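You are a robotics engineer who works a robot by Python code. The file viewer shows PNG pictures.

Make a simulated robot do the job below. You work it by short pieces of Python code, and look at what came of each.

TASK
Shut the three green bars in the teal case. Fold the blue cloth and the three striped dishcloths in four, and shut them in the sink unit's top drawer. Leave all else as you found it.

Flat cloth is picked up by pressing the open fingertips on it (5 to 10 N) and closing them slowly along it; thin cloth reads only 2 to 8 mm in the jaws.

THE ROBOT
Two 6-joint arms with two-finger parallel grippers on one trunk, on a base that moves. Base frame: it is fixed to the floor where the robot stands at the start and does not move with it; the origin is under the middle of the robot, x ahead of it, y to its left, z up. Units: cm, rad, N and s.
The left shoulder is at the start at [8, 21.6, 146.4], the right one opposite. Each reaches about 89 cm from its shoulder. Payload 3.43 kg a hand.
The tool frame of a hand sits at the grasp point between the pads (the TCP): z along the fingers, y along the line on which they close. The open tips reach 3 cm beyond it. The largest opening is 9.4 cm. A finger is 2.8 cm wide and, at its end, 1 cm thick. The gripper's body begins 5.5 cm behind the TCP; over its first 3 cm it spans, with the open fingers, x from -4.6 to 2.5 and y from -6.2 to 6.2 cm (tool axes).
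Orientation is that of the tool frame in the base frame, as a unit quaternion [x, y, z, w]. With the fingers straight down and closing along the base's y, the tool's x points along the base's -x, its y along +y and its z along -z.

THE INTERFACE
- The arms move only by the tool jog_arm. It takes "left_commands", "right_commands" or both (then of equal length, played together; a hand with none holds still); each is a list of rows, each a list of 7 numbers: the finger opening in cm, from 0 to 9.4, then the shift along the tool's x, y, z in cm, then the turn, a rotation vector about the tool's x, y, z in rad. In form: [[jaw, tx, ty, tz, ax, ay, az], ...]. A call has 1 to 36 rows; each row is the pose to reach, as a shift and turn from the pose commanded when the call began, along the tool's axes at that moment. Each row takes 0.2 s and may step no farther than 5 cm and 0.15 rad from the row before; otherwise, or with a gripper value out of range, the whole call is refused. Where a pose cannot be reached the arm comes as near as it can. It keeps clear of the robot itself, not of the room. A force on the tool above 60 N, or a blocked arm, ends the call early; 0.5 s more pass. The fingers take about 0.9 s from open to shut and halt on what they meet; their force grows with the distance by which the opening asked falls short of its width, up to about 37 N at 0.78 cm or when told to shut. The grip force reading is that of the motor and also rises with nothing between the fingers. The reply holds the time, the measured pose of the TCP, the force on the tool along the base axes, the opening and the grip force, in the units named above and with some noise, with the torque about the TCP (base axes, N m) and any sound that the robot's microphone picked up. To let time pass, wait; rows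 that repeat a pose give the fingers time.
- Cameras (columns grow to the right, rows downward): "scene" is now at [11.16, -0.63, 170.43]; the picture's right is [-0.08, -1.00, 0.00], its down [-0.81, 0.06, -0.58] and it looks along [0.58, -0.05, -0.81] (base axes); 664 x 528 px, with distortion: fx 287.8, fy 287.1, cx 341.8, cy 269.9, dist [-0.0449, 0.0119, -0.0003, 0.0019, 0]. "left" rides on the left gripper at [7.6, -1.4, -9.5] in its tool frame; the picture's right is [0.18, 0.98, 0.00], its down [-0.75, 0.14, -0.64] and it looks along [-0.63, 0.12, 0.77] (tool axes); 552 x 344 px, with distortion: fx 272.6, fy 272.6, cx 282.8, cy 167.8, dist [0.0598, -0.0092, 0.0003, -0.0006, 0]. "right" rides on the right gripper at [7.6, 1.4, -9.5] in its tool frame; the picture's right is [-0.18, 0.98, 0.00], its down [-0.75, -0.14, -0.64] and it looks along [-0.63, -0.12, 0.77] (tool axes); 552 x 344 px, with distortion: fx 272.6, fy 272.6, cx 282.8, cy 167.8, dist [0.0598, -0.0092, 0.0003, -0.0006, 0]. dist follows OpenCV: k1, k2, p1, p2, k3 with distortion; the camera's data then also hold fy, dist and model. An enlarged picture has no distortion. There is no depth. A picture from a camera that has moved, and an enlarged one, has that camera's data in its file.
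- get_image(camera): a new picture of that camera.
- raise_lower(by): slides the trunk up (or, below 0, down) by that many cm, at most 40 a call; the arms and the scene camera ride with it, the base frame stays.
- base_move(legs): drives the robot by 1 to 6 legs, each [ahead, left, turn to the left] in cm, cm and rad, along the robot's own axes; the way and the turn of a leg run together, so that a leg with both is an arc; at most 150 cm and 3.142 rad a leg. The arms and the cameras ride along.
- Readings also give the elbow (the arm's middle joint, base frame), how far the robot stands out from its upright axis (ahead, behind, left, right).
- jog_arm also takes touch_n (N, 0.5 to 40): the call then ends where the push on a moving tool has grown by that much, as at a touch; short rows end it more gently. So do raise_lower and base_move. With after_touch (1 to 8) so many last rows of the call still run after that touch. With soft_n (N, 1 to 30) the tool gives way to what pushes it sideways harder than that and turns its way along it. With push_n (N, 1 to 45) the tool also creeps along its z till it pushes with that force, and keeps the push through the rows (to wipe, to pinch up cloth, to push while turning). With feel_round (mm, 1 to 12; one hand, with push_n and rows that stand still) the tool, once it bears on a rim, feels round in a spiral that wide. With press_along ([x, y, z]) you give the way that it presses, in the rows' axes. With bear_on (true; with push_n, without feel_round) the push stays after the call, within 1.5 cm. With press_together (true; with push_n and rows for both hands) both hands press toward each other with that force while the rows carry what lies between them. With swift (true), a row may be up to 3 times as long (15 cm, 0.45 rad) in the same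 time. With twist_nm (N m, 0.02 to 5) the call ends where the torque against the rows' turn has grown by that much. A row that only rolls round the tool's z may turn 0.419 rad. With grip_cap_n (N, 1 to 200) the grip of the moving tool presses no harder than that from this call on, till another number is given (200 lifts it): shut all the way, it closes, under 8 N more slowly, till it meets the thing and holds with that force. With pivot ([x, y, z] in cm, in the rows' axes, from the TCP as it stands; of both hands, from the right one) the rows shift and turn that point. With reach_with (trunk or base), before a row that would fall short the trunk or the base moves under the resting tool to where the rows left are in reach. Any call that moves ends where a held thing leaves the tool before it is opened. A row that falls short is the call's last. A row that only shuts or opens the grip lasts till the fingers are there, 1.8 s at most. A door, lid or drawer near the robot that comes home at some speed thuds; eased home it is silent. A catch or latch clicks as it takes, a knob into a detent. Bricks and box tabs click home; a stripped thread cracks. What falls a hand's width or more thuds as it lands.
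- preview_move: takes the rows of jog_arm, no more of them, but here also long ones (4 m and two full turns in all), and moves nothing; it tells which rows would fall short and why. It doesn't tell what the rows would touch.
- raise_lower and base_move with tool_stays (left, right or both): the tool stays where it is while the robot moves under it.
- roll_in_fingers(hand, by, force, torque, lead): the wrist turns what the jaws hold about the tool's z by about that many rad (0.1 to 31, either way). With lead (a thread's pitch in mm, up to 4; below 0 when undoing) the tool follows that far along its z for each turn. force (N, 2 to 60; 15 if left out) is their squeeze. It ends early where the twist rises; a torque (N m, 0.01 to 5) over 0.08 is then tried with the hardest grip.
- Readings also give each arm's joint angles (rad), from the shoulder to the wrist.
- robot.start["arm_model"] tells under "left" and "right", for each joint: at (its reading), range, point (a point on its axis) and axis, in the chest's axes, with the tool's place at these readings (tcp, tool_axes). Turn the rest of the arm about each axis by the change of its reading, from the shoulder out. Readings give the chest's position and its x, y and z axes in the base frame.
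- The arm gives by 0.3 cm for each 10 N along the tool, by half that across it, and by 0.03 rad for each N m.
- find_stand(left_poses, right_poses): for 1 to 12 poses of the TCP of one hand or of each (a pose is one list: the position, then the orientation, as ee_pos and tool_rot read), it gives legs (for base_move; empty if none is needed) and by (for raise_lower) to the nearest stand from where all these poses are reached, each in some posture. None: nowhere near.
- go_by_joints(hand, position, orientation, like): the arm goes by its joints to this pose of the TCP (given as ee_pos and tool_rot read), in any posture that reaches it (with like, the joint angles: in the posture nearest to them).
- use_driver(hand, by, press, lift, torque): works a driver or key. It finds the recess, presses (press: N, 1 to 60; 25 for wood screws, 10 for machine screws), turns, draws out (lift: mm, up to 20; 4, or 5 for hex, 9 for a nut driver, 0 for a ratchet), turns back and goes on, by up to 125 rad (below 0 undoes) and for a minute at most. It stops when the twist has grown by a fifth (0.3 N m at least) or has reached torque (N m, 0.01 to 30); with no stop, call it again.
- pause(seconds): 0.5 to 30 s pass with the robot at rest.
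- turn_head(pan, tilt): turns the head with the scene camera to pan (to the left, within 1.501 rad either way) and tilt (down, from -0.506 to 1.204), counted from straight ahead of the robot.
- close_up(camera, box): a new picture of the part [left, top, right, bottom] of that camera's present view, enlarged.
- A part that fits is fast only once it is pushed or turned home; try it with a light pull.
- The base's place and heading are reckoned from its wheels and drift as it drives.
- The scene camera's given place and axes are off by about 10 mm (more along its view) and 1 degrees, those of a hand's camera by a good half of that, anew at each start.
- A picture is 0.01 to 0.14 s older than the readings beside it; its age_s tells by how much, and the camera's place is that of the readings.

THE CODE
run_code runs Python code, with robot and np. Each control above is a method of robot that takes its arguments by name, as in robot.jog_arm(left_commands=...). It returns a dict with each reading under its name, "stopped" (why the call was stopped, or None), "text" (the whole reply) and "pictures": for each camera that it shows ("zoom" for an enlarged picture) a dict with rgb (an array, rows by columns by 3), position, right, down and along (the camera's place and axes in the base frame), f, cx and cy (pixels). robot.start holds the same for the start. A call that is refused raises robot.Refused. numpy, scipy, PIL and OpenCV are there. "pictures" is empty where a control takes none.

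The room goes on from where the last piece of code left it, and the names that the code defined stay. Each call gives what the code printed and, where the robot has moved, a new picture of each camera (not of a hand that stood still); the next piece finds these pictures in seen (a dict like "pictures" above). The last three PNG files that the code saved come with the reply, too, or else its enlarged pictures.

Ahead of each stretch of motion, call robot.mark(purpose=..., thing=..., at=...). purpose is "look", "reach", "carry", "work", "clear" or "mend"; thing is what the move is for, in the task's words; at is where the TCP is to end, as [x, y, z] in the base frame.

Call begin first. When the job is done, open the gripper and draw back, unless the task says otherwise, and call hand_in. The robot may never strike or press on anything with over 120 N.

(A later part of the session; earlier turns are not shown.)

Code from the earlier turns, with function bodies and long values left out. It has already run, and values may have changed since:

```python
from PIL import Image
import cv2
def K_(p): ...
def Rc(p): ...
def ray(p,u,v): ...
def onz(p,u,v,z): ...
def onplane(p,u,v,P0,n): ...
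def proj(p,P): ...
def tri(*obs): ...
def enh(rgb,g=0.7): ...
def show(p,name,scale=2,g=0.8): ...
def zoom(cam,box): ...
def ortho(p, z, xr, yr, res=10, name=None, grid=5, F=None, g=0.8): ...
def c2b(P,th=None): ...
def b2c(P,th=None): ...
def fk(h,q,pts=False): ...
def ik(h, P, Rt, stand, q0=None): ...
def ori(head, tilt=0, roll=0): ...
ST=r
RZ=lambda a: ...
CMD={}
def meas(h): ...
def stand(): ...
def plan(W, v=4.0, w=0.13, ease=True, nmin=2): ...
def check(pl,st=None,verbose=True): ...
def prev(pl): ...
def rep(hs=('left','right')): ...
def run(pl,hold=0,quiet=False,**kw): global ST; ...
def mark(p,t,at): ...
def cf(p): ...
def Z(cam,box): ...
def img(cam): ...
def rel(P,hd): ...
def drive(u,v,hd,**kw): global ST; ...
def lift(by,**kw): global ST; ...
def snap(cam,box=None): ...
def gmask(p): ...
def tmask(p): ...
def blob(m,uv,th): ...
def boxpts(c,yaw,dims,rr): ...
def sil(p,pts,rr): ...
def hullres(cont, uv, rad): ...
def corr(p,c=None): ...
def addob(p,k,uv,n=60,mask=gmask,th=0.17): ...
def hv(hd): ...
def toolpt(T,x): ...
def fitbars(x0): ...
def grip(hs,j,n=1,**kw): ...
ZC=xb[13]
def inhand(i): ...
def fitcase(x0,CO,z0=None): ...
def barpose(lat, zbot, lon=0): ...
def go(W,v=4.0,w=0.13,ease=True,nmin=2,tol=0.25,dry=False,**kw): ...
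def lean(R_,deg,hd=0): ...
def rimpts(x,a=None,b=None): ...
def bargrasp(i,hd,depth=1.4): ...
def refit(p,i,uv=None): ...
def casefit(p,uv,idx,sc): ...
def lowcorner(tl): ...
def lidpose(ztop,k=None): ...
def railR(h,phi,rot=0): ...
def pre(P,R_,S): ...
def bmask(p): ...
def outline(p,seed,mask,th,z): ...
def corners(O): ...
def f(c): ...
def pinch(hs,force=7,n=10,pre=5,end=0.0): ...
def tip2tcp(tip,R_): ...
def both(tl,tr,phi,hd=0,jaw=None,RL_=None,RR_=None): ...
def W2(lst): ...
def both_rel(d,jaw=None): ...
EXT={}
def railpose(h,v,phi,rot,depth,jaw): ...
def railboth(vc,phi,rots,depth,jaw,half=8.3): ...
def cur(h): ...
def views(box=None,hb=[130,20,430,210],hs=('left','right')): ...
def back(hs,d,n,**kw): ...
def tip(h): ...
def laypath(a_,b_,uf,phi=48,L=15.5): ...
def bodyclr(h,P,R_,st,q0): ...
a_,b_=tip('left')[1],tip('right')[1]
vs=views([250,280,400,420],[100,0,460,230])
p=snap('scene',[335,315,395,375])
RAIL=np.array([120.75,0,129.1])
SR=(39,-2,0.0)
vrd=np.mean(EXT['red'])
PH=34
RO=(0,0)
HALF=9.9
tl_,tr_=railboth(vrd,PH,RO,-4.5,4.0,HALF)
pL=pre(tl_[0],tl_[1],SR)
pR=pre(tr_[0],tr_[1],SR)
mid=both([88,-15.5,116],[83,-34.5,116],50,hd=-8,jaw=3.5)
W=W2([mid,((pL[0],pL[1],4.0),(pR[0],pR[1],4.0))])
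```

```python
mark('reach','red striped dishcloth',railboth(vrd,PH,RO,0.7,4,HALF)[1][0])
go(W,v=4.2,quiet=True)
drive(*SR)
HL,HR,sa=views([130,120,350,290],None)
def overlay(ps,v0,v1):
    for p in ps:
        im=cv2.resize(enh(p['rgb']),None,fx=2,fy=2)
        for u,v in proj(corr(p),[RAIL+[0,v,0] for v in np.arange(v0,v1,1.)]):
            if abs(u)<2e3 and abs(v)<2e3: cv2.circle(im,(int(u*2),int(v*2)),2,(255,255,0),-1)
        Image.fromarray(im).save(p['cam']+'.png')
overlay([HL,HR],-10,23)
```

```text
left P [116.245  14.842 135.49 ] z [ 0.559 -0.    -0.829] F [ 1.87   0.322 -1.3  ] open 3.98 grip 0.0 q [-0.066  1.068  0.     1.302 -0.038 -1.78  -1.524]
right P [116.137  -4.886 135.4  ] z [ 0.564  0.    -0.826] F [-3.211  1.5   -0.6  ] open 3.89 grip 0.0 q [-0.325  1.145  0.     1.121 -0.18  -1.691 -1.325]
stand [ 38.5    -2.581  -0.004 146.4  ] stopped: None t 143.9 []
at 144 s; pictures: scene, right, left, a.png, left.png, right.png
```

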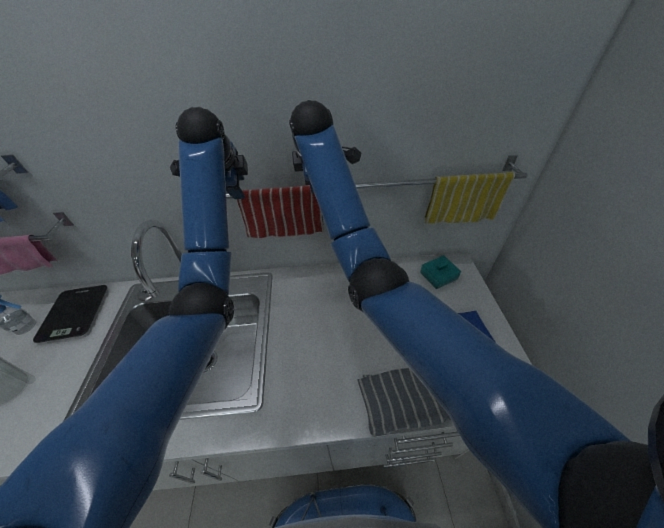

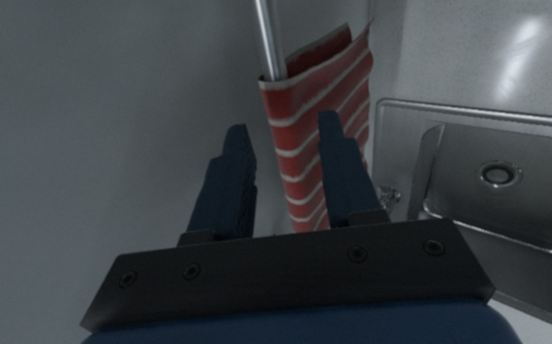

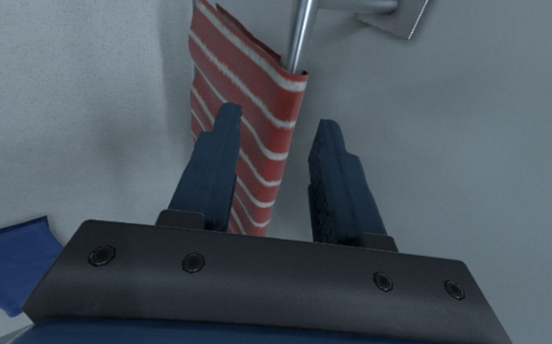

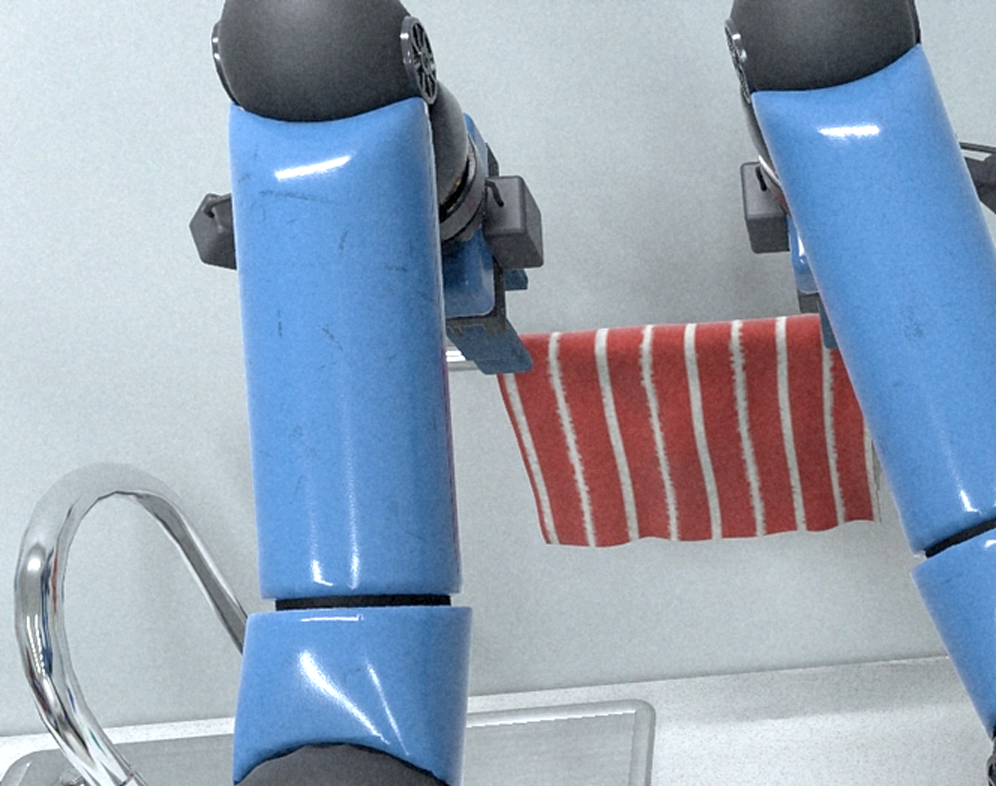

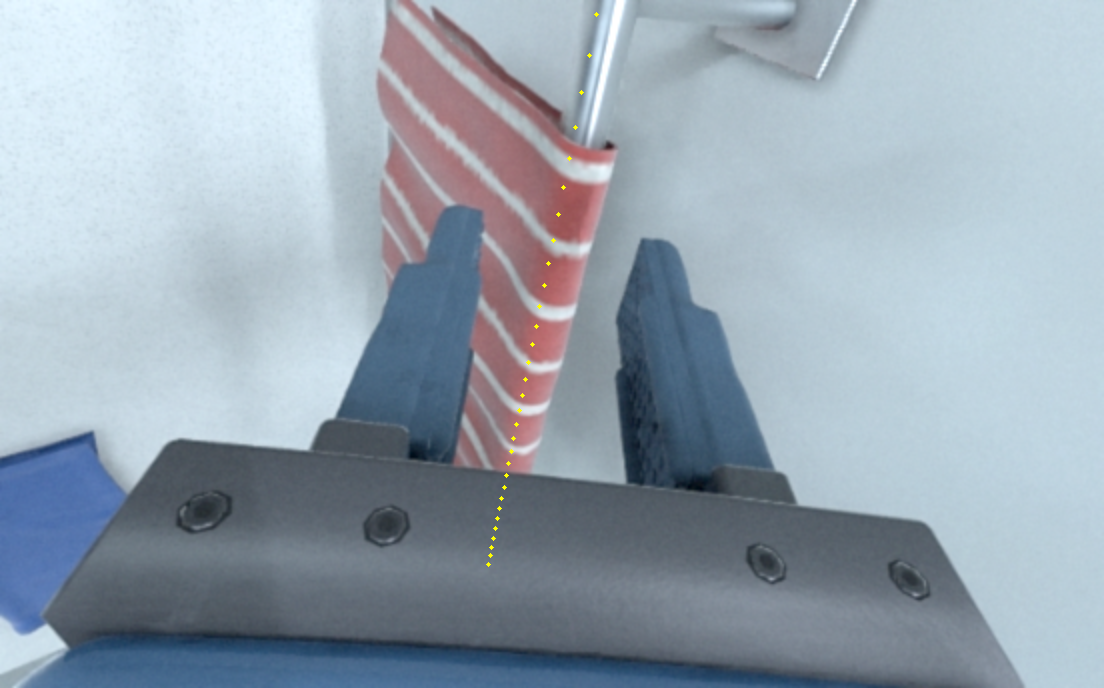

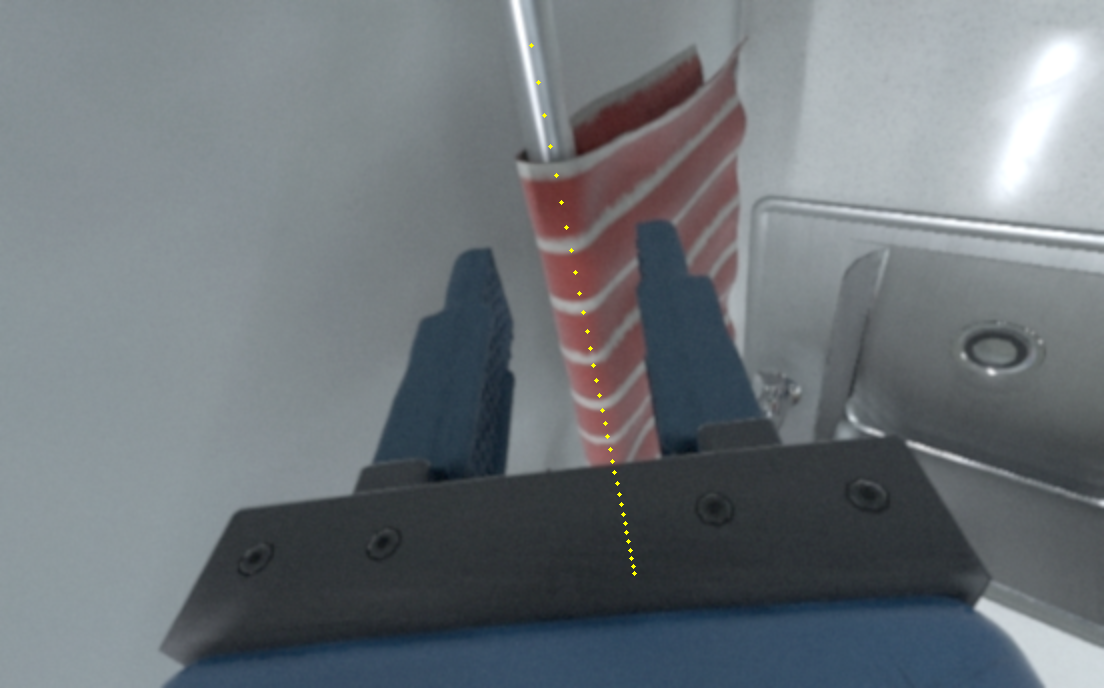

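```python
eLft=onz(corr(HL),586/2,135/2,129.1); eRgt=onz(corr(HR),547/2,150/2,129.1); print(eLft,eRgt,EXT['red'])
def rp(h,v,u,phi,rot,depth,jaw):
    R_=railR(h,phi,rot); return (np.array([u,v,RAIL[2]])+(depth-3)*R_[:,2],R_,jaw)
vL_=(eLft[1]+EXT['red'][0])/2-1.9; vR_=(eRgt[1]+EXT['red'][1])/2+1.9; print(vL_,vR_)
go({'left':[rp('left',vL_,121.0,PH,0,-1.5,3.8),rp('left',vL_,121.0,PH,0,0.8,3.4)],'right':[rp('right',vR_,120.8,PH,0,-1.5,3.8),rp('right',vR_,120.8,PH,0,0.8,3.4)]},v=1.4)
mark('work','red striped dishcloth',rp('right',vR_,120.8,PH,0,-2,0)[0])
grip(['left','right'],1.0,grip_cap_n=5)
_=views([170,130,350,280])
```

```text
[121.246  16.73  129.1  ] [120.945  -6.873 129.1  ] [np.float64(17.584829537818894), np.float64(-5.841390681687187)]
15.257247935284662 -4.457078672355262
left P [119.955  15.421 130.75 ] z [ 0.558 -0.001 -0.83 ] F [ 0.297 -0.045  0.2  ] open 3.45 grip 0.1 q [-0.058  1.077  0.     1.108 -0.033 -1.593 -1.522]
right P [119.755  -4.172 130.81 ] z [ 0.557 -0.002 -0.83 ] F [-3.432  2.04  -0.1  ] open 3.38 grip 0.1 q [-0.314  1.183  0.     0.878 -0.175 -1.494 -1.299]
stand [ 38.783  -2.25   -0.004 146.4  ] stopped: None t 146.0 []
left P [120.009  15.443 130.86 ] z [ 0.564 -0.003 -0.826] F [2.805 0.484 1.4  ] open 1.89 grip 4.2 q [-0.058  1.077  0.     1.112 -0.033 -1.59  -1.525]
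right P [119.742  -4.261 130.8  ] z [ 0.553 -0.002 -0.833] F [-5.773  1.283  1.6  ] open 1.91 grip 4.1 q [-0.312  1.187  0.     0.874 -0.171 -1.499 -1.299]
stand [ 38.793  -2.251  -0.004 146.39 ] stopped: None t 148.2 []
at 148 s; pictures: scene, right, left, left.png, right.png, a.png
```

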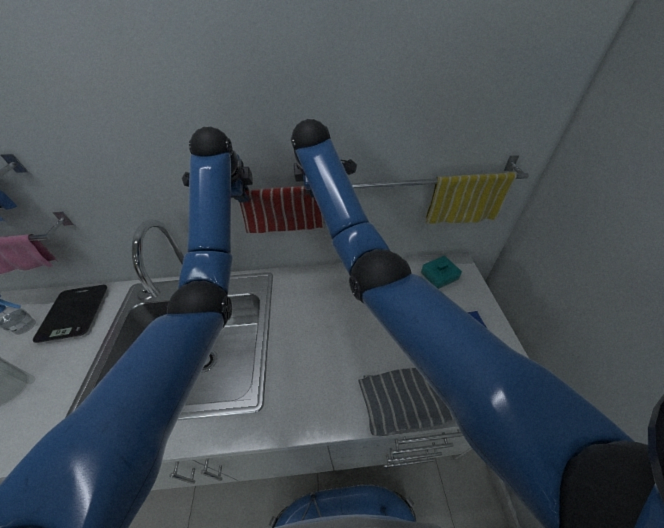

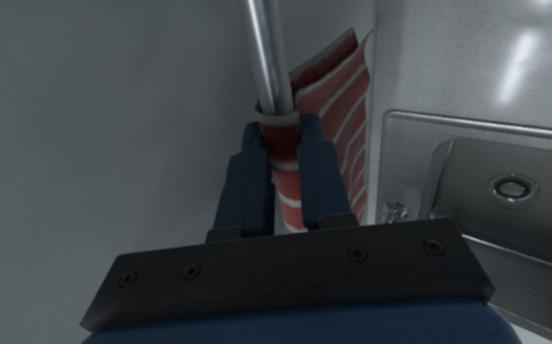

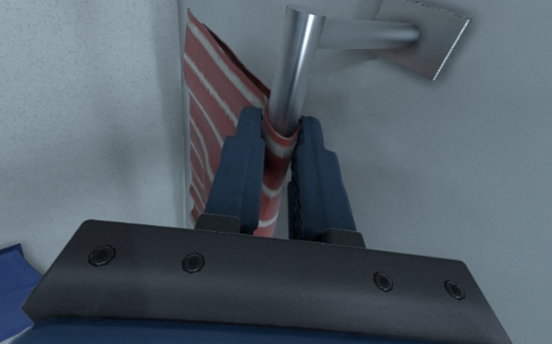

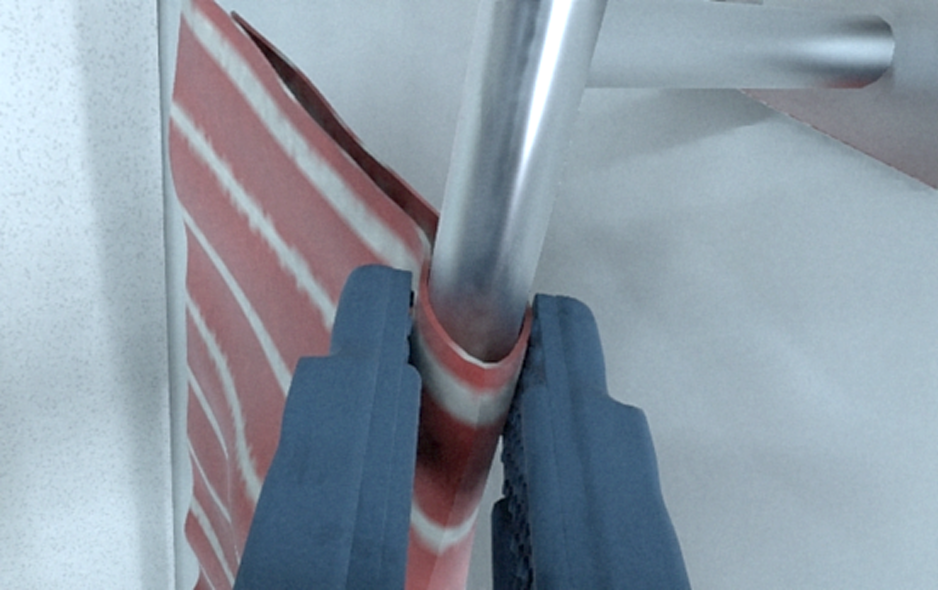

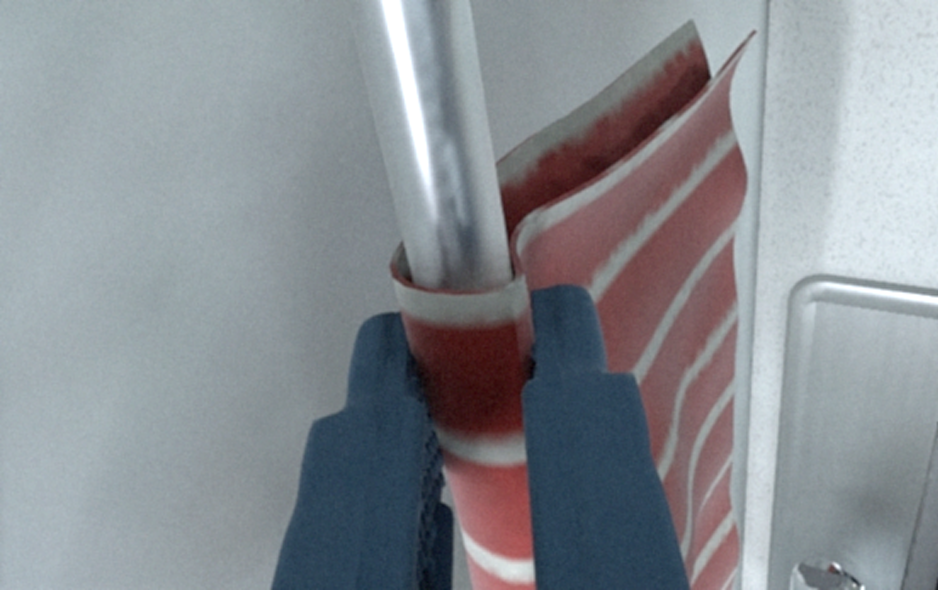

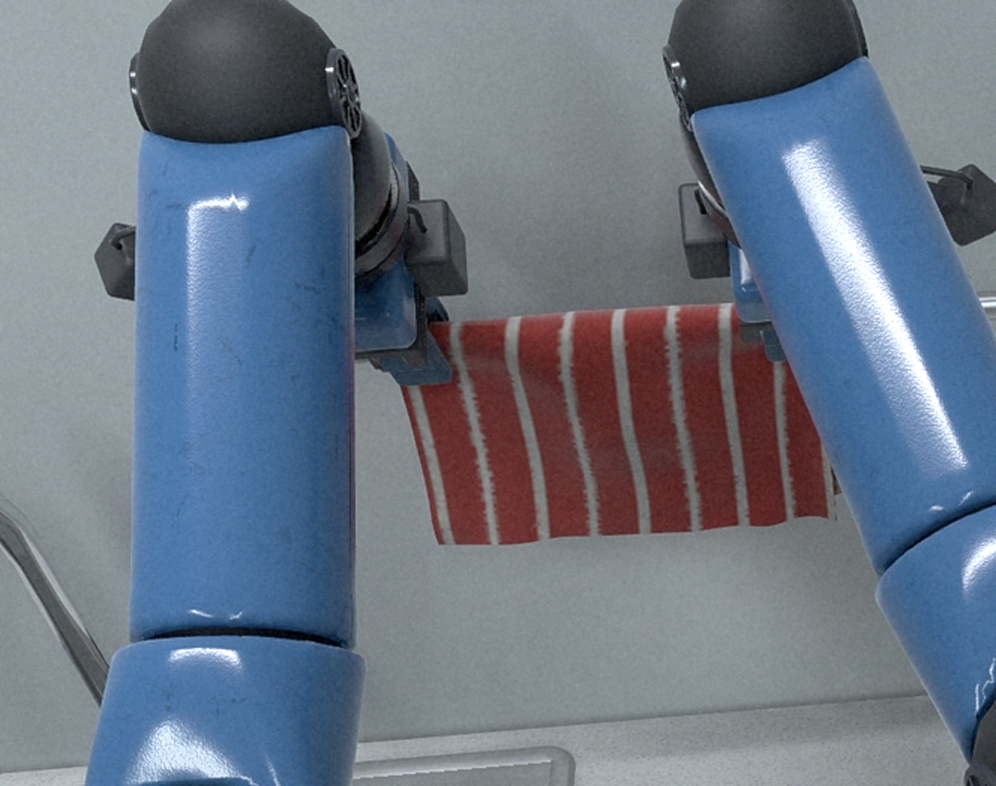

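```python
back(['left','right'],1.5,6)
_=views([170,130,350,280])
```

```text
left P [118.982  15.478 132.17 ] z [ 0.558 -0.001 -0.83 ] F [ 0.679 -1.519  4.   ] open 1.06 grip 2.3 q [-0.058  1.075  0.     1.162 -0.033 -1.646 -1.524]
right P [118.882  -4.191 132.19 ] z [ 0.557 -0.003 -0.83 ] F [-2.581  2.315  4.6  ] open 1.38 grip 5.9 q [-0.318  1.176  0.     0.939 -0.175 -1.548 -1.304]
stand [ 38.683  -2.244  -0.004 146.4  ] stopped: None t 150.8 []
at 152 s; pictures: scene, right, left, left.png, right.png, a.png
```

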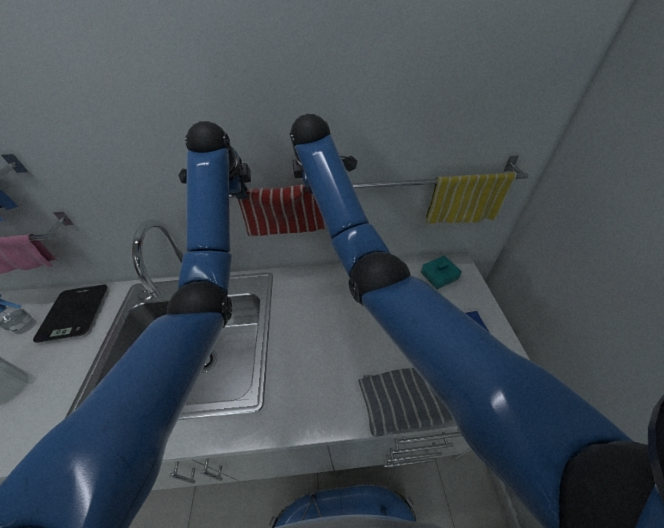

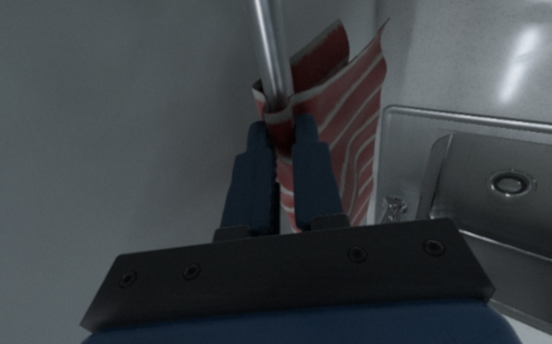

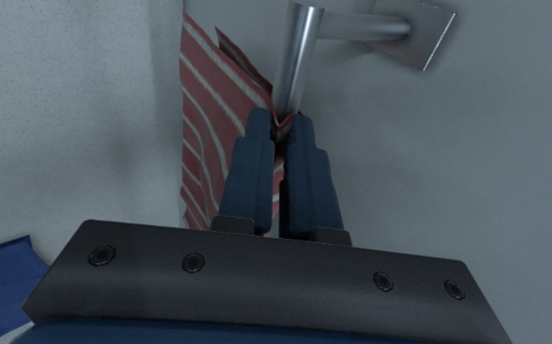

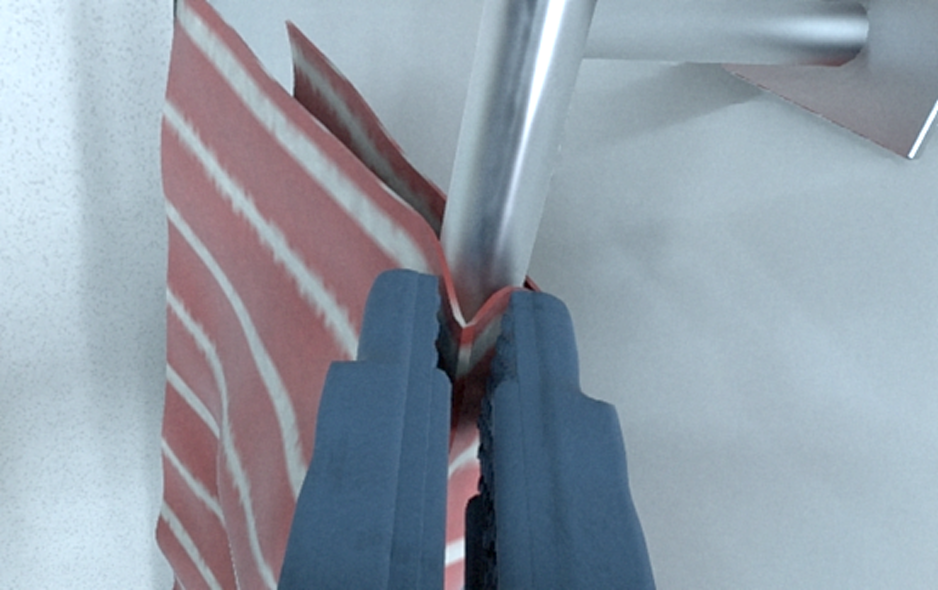

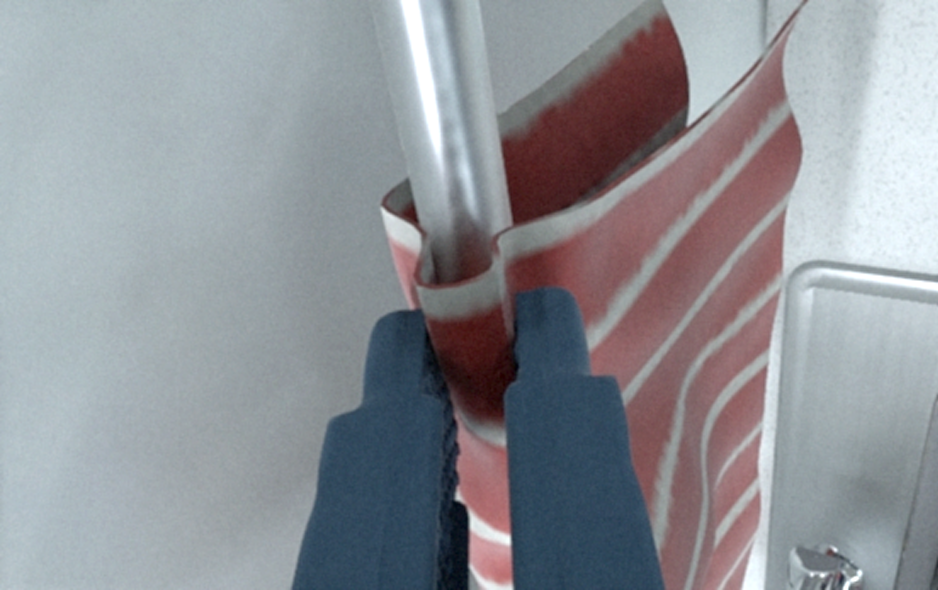

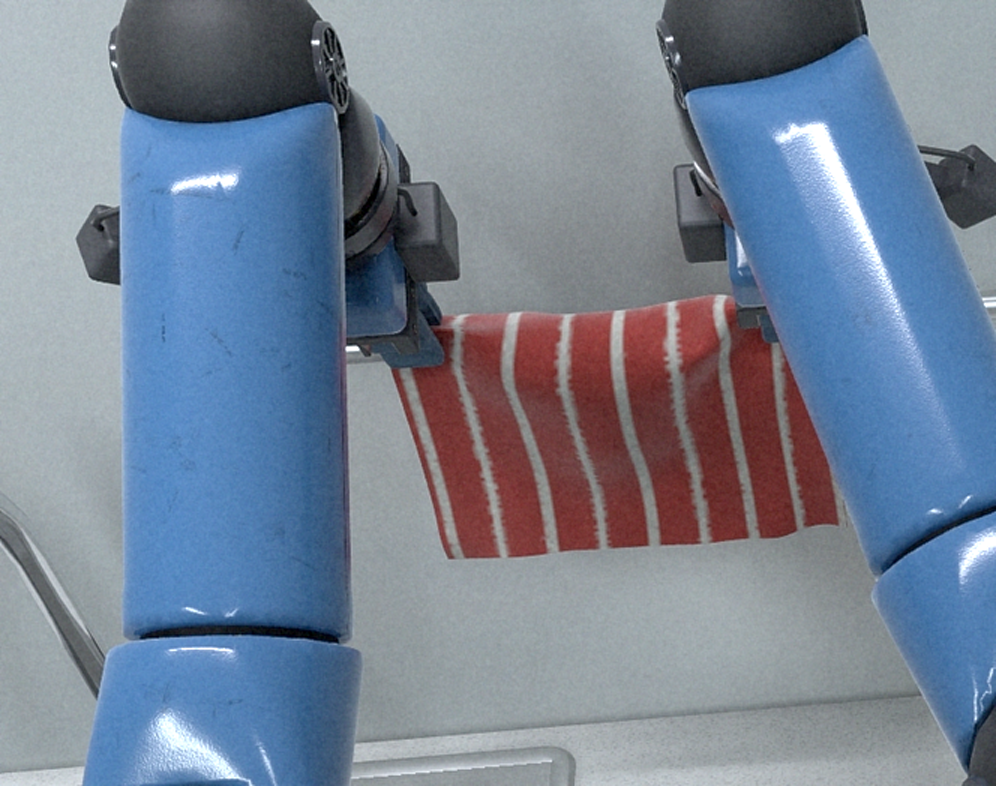

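```python
pl={}
for h,ds in (('left',[0,0.05,0.1,0.1]),('right',[0.1,0.2,0.3,0.35])):
    P,R_=cur(h); pl[h]=dict(rows=np.array([[0,0,0,-x,0,0,0] for x in ds]),P=[P-ds[-1]*R_[:,2]],R=[R_])
run(pl,grip_cap_n=7); CMD.clear()
back(['left','right'],2.0,4); CMD.clear()
_=views([170,130,350,280])
```

```text
left P [118.794  15.436 132.35 ] z [ 0.554 -0.001 -0.832] F [-2.424 -0.643  4.6  ] open 0.28 grip 8.9 q [-0.059  1.079  0.     1.162 -0.035 -1.655 -1.52 ]
right P [118.743  -4.24  132.34 ] z [ 0.556 -0.001 -0.831] F [-3.426  2.747  1.8  ] open 1.38 grip 5.8 q [-0.316  1.176  0.     0.942 -0.175 -1.553 -1.306]
stand [ 38.592  -2.241  -0.004 146.4  ] stopped: None t 154.5 []
left P [117.998  15.456 133.75 ] z [ 0.556 -0.001 -0.831] F [ 2.177 -1.646  1.5  ] open 0.28 grip 8.7 q [-0.059  1.077  0.     1.223 -0.035 -1.71  -1.522]
right P [117.595  -4.278 134.   ] z [ 0.555 -0.003 -0.832] F [-3.177  3.72   0.4  ] open 1.38 grip 5.4 q [-0.323  1.164  0.     1.035 -0.178 -1.632 -1.314]
stand [ 38.816  -2.234  -0.004 146.39 ] stopped: None t 156.4 []
at 158 s; pictures: scene, right, left, left.png, right.png, a.png
```

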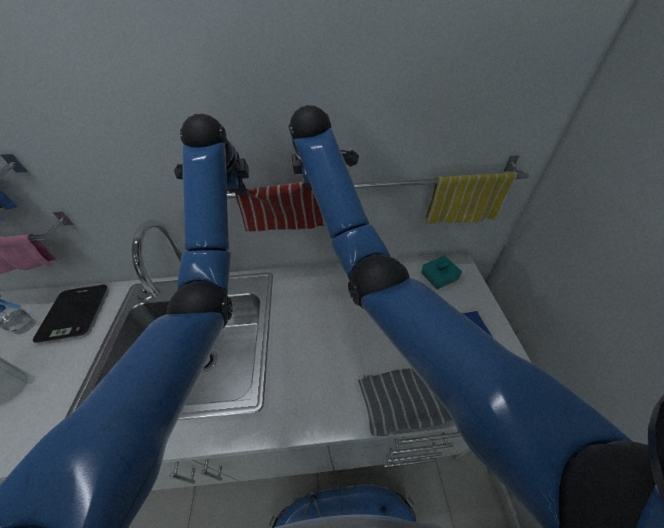

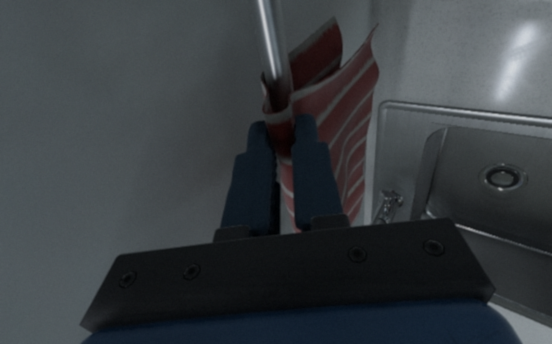

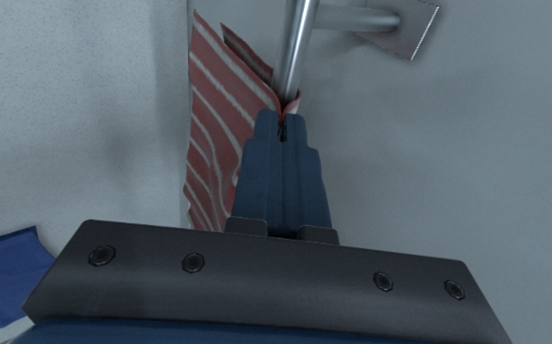

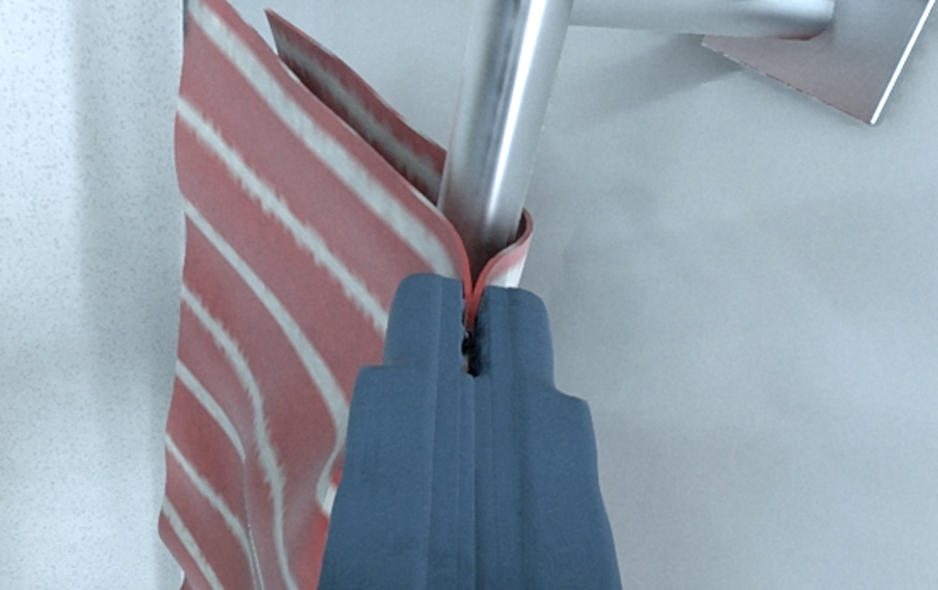

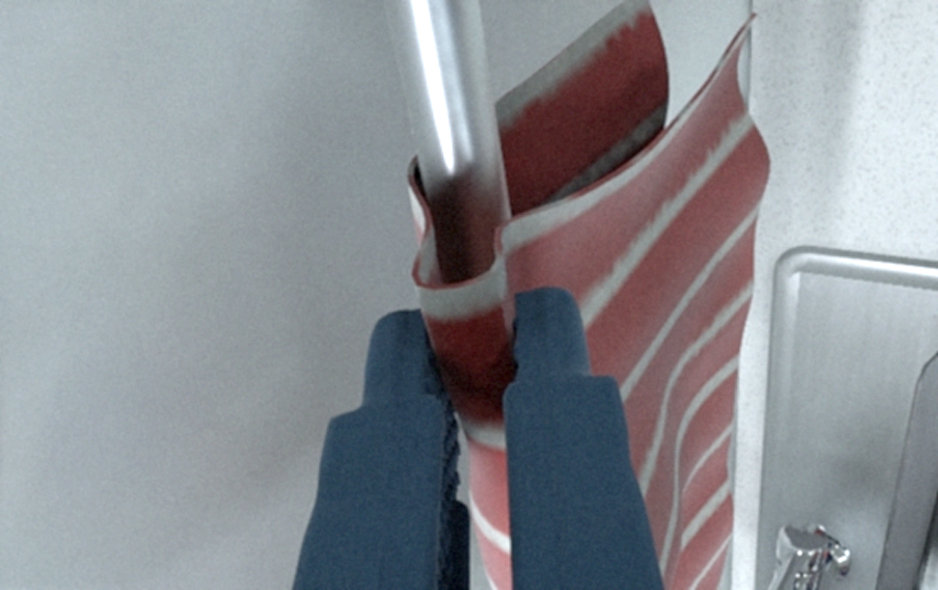

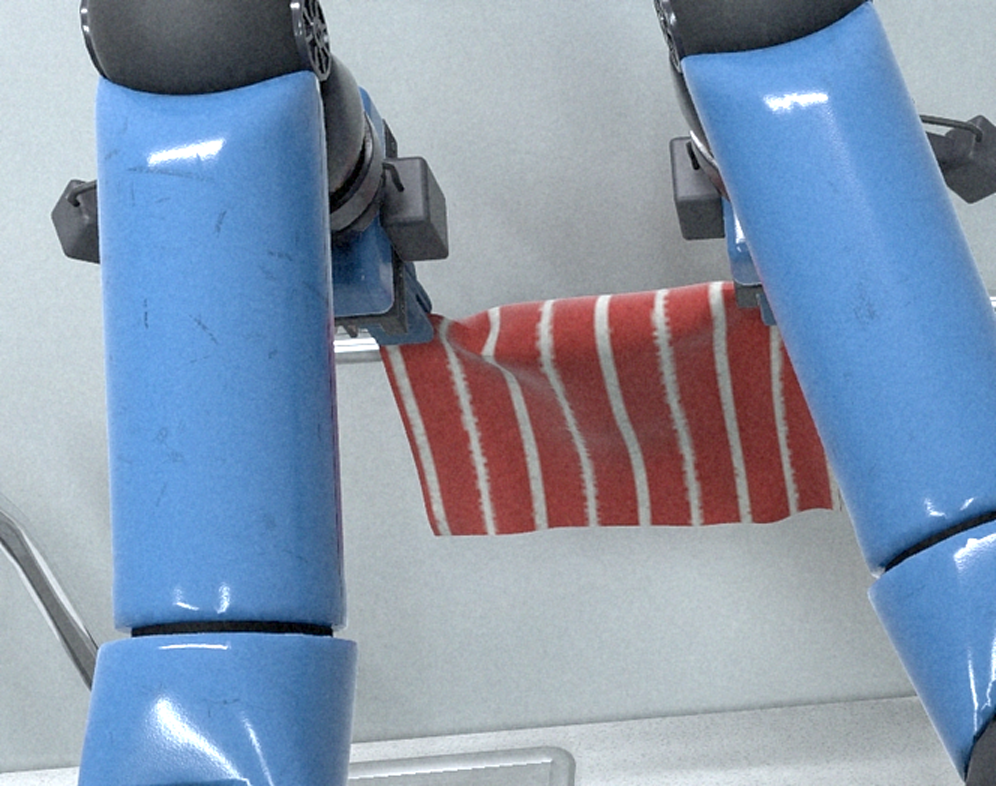

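```python
Sx=snap('scene'); q=corr(Sx)
print('grey left',onz(q,358.5,377,ZC+.2),onz(q,372,435,ZC+.2),'sink rim',onz(q,263,405,ZC),onz(q,270,280,ZC))
mark('carry','red striped dishcloth',[67.5,-6.7,94.5])
tl,tr=tip('left'),tip('right'); a_,b_=tl[1]+0.15,tr[1]-0.15
W=W2([both([117,a_,135.5],[117,b_,135.5],42),both([111,a_,138.5],[111,b_,138.5],52),both([104,a_-1,132],[104,b_-1,132],54),both([100,a_-2.3,114],[100,b_-2.3,114],44)])
go(W,v=2.6,w=0.1,quiet=True)
drive(25,-2.2,0)
vs=views([230,250,430,430],None)
```

```text
grey left [ 82.435 -11.218  91.016] [ 67.214 -12.204  91.016] sink rim [77.862 15.51  90.816] [122.819  15.625  90.816]
left P [ 83.984  13.288 116.24 ] z [ 0.697  0.003 -0.717] F [1.148 0.23  0.6  ] open 0.28 grip 8.9 q [-0.157  0.22   0.     2.103 -0.113 -1.56  -1.454]
right P [ 84.007  -6.774 116.27 ] z [ 0.7    0.003 -0.714] F [-4.537  3.421  0.2  ] open 1.38 grip 5.5 q [-0.436  0.3    0.     1.984 -0.297 -1.56  -1.253]
stand [ 24.804  -2.247  -0.004 146.4  ] stopped: None t 163.8 []
at 165 s; pictures: scene, right, left, left.png, right.png, a.png
```

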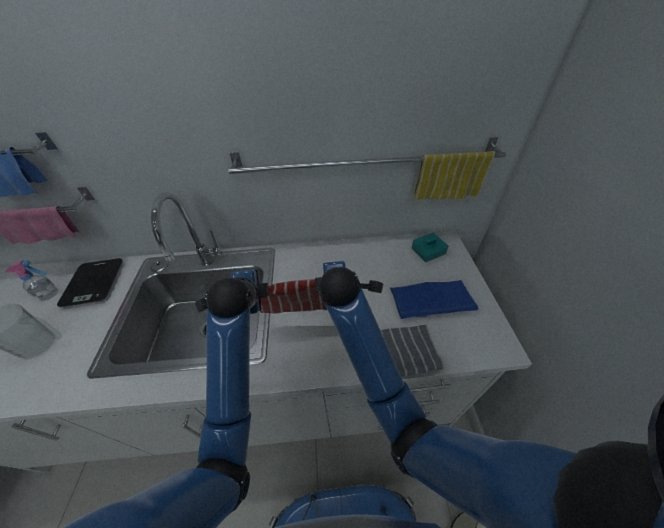

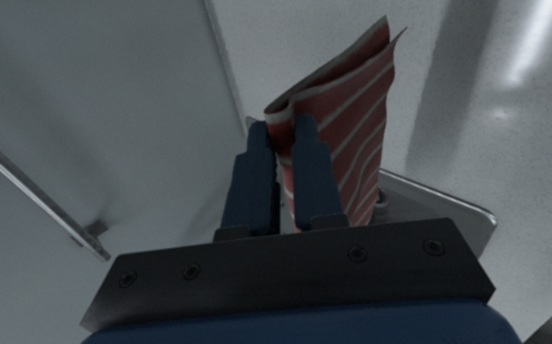

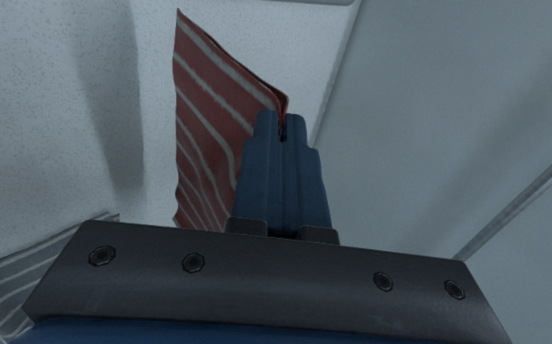

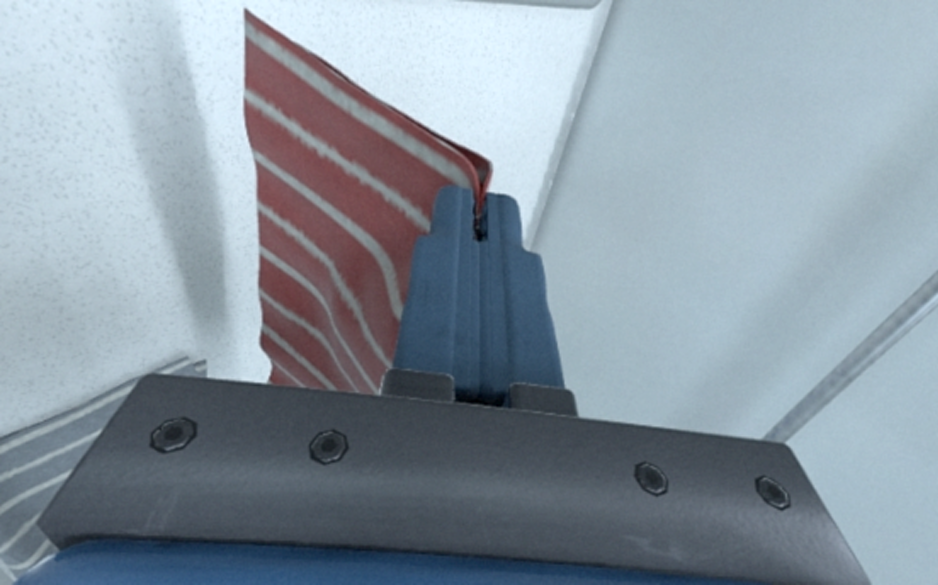

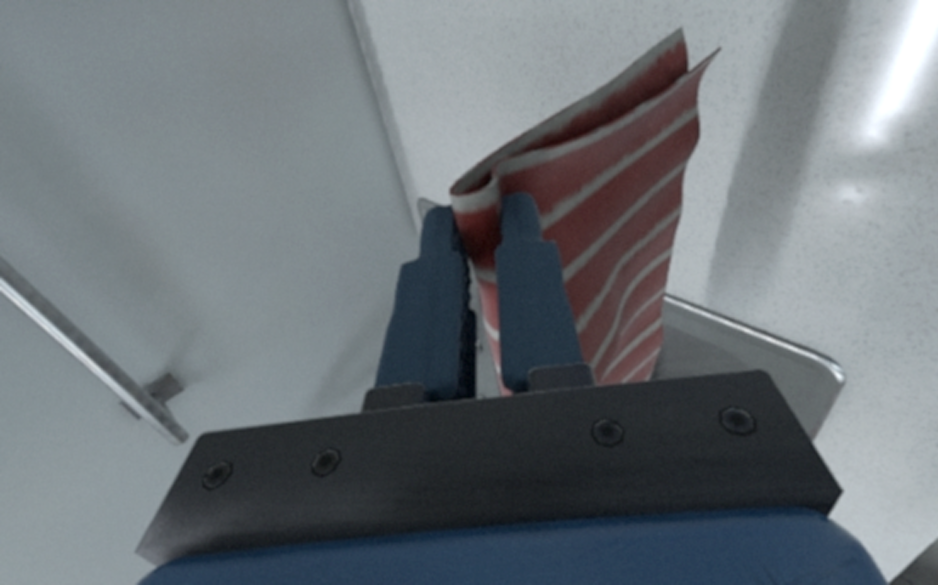

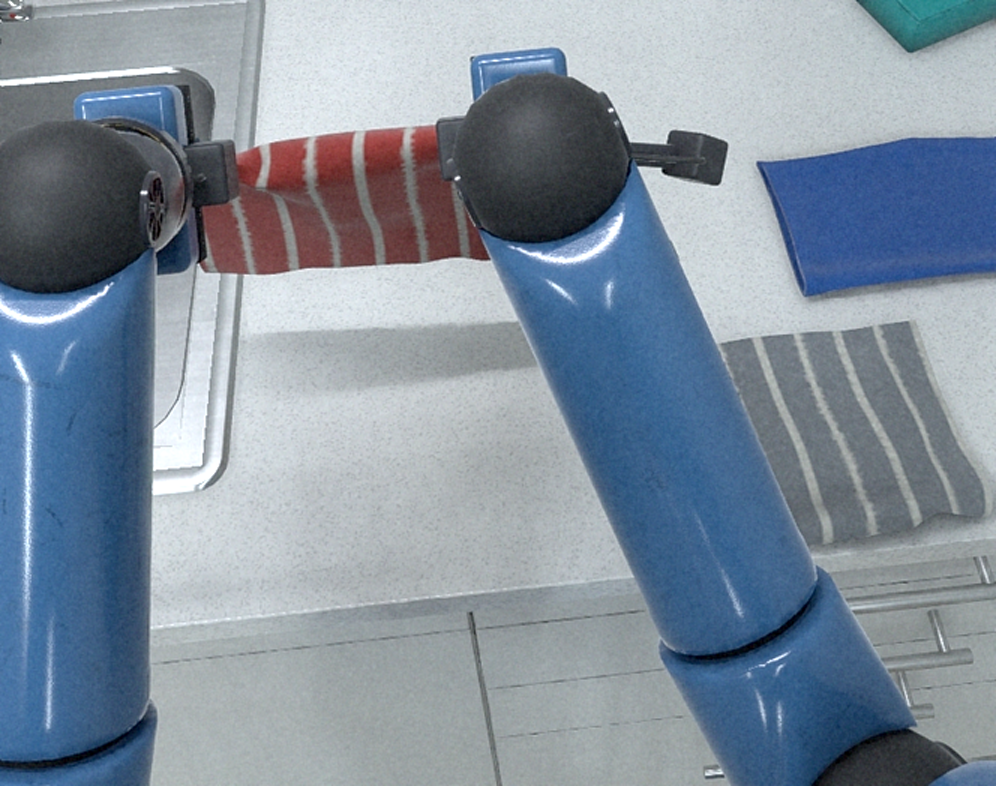

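```python
a_,b_=13.1,-7.0
mark('work','red striped dishcloth',[67.8,b_,94.5])
go(laypath(a_,b_,70.0,48),v=1.6,w=0.1,quiet=True)
mark('clear','red striped dishcloth',[64,b_,99])
go(W2([both_rel([0,0,0.4],2.4)]),nmin=3,ease=False,quiet=True,grip_cap_n=200)
go(W2([both_rel([-2.6,0,0.8],2.6),both_rel([-3.2,0,4.5],3)]),v=1.8)
vs=views([260,290,400,410],[100,0,460,230])
```

```text
left P [64.851 13.185 99.46 ] z [ 0.742 -0.004 -0.67 ] F [-0.419  0.57   1.2  ] open 2.97 grip 0.0 q [-0.347 -0.51   0.     2.204 -0.325 -0.913 -1.129]
right P [64.82  -6.899 99.37 ] z [ 0.744 -0.002 -0.668] F [-3.428  4.062  0.   ] open 3.06 grip 0.1 q [-0.803 -0.328  0.     2.082 -0.618 -1.175 -0.707]
stand [ 25.089  -2.239  -0.004 146.4  ] stopped: None t 173.1 []
at 173 s; pictures: scene, right, left, left.png, right.png, a.png
```

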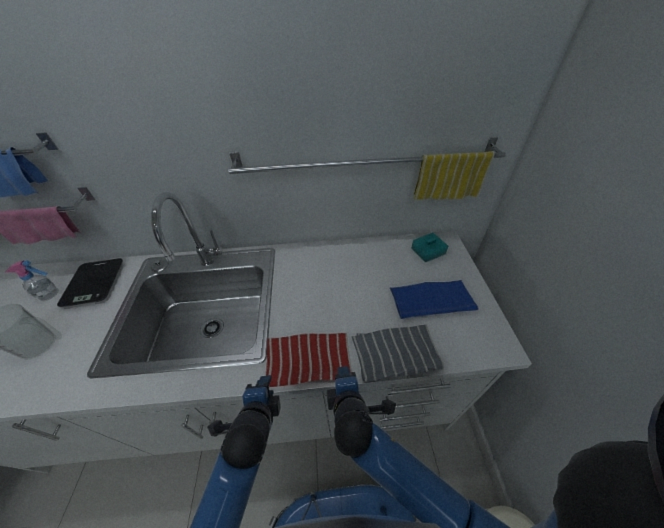

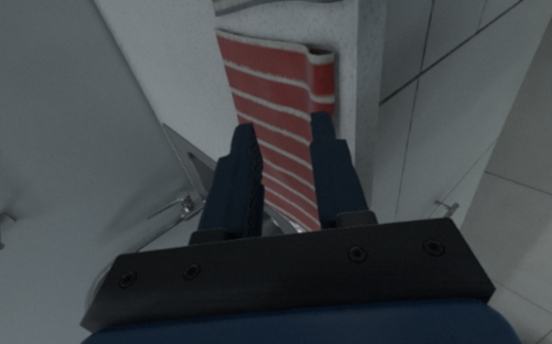

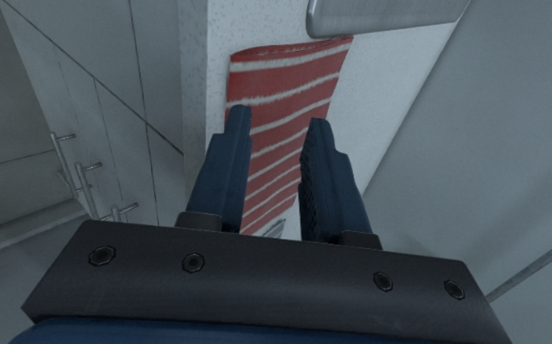

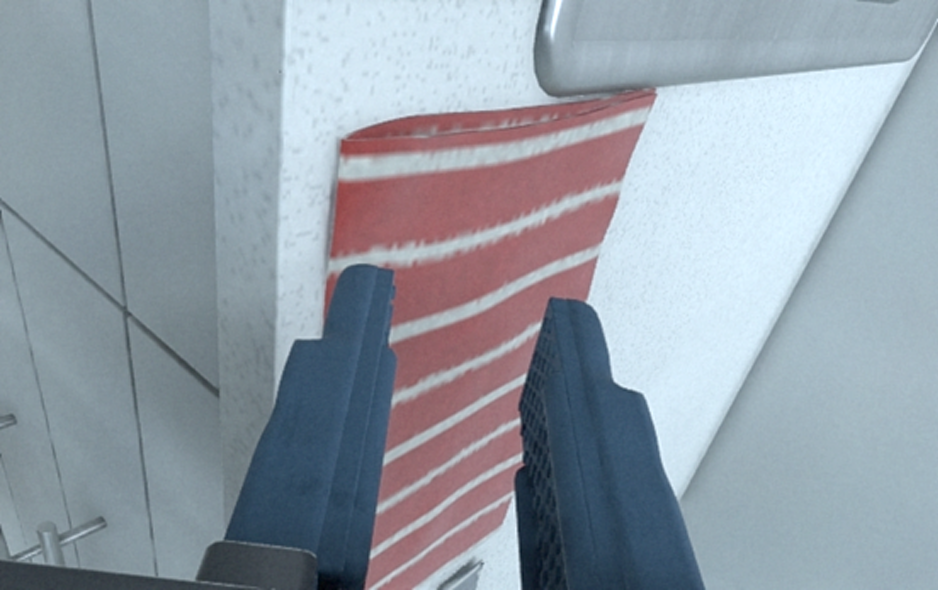

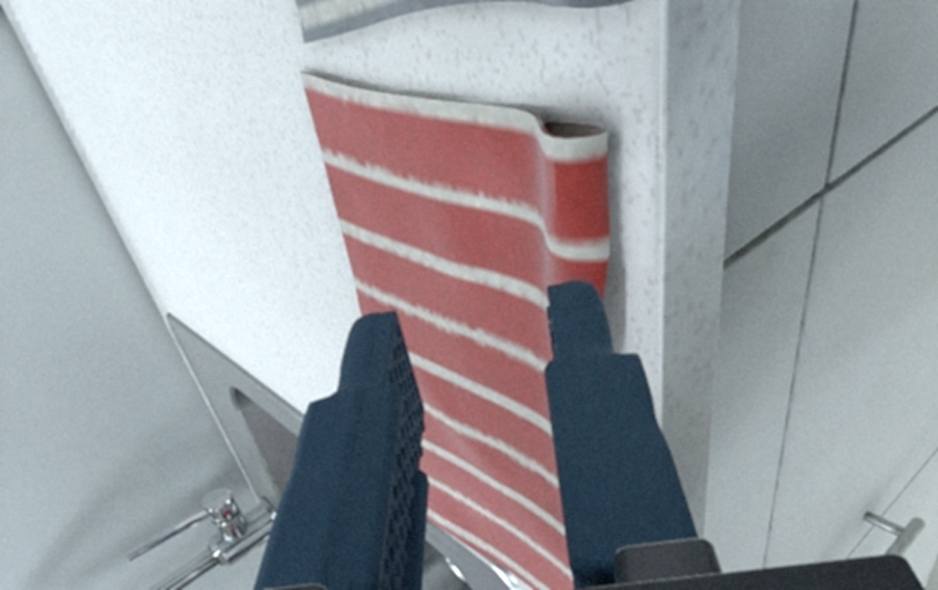

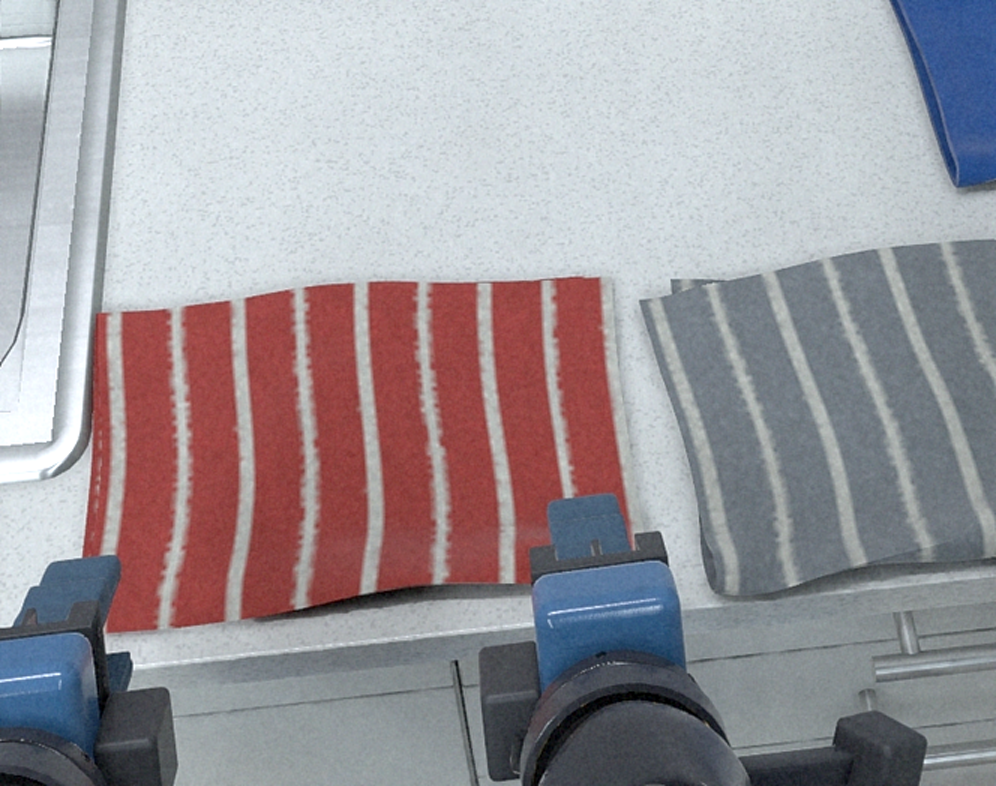

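```python
vy=np.mean(EXT['yellow'])
for st in ((40,-13.5,-0.28,146.4),(40,-13.5,-0.23,146.4),(40,-13.5,-0.33,146.4)):
  for phi in (40,45,50):
    o=[]
    for h,v in (('left',-40.2),('right',-60.4)):
        for rot in (0,-5,-10,-15,-20,-25):
            P,R_,_=rp(h,v,120.8,phi,rot,1.0,3); qq,e,pp=ik(h,P,R_,st,ST[h+'_joint angles'])
            if e<0.02 and qq[3]>0.4: break
        o.append('%s rot%d e%.1f el%.2f'%(h[0],rot,e,qq[3]))
    print(st,phi,o)
```

```text
(40, -13.5, -0.28, 146.4) 40 ['l rot-10 e0.0 el0.60', 'r rot-10 e0.0 el0.46']
(40, -13.5, -0.28, 146.4) 45 ['l rot-5 e0.0 el0.60', 'r rot0 e0.0 el0.52']
(40, -13.5, -0.28, 146.4) 50 ['l rot0 e0.0 el0.56', 'r rot0 e0.0 el0.70']
(40, -13.5, -0.23, 146.4) 40 ['l rot-15 e0.0 el0.57', 'r rot0 e0.0 el0.46']
(40, -13.5, -0.23, 146.4) 45 ['l rot-10 e0.0 el0.59', 'r rot0 e0.0 el0.68']
(40, -13.5, -0.23, 146.4) 50 ['l rot-5 e0.0 el0.57', 'r rot0 e0.0 el0.81']
(40, -13.5, -0.33, 146.4) 40 ['l rot-5 e0.0 el0.61', 'r rot-25 e0.2 el0.22']
(40, -13.5, -0.33, 146.4) 45 ['l rot0 e0.0 el0.59', 'r rot-5 e0.0 el0.42']
(40, -13.5, -0.33, 146.4) 50 ['l rot0 e0.0 el0.72', 'r rot0 e0.0 el0.55']
at 173 s; pictures: none, as the robot has not moved
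```

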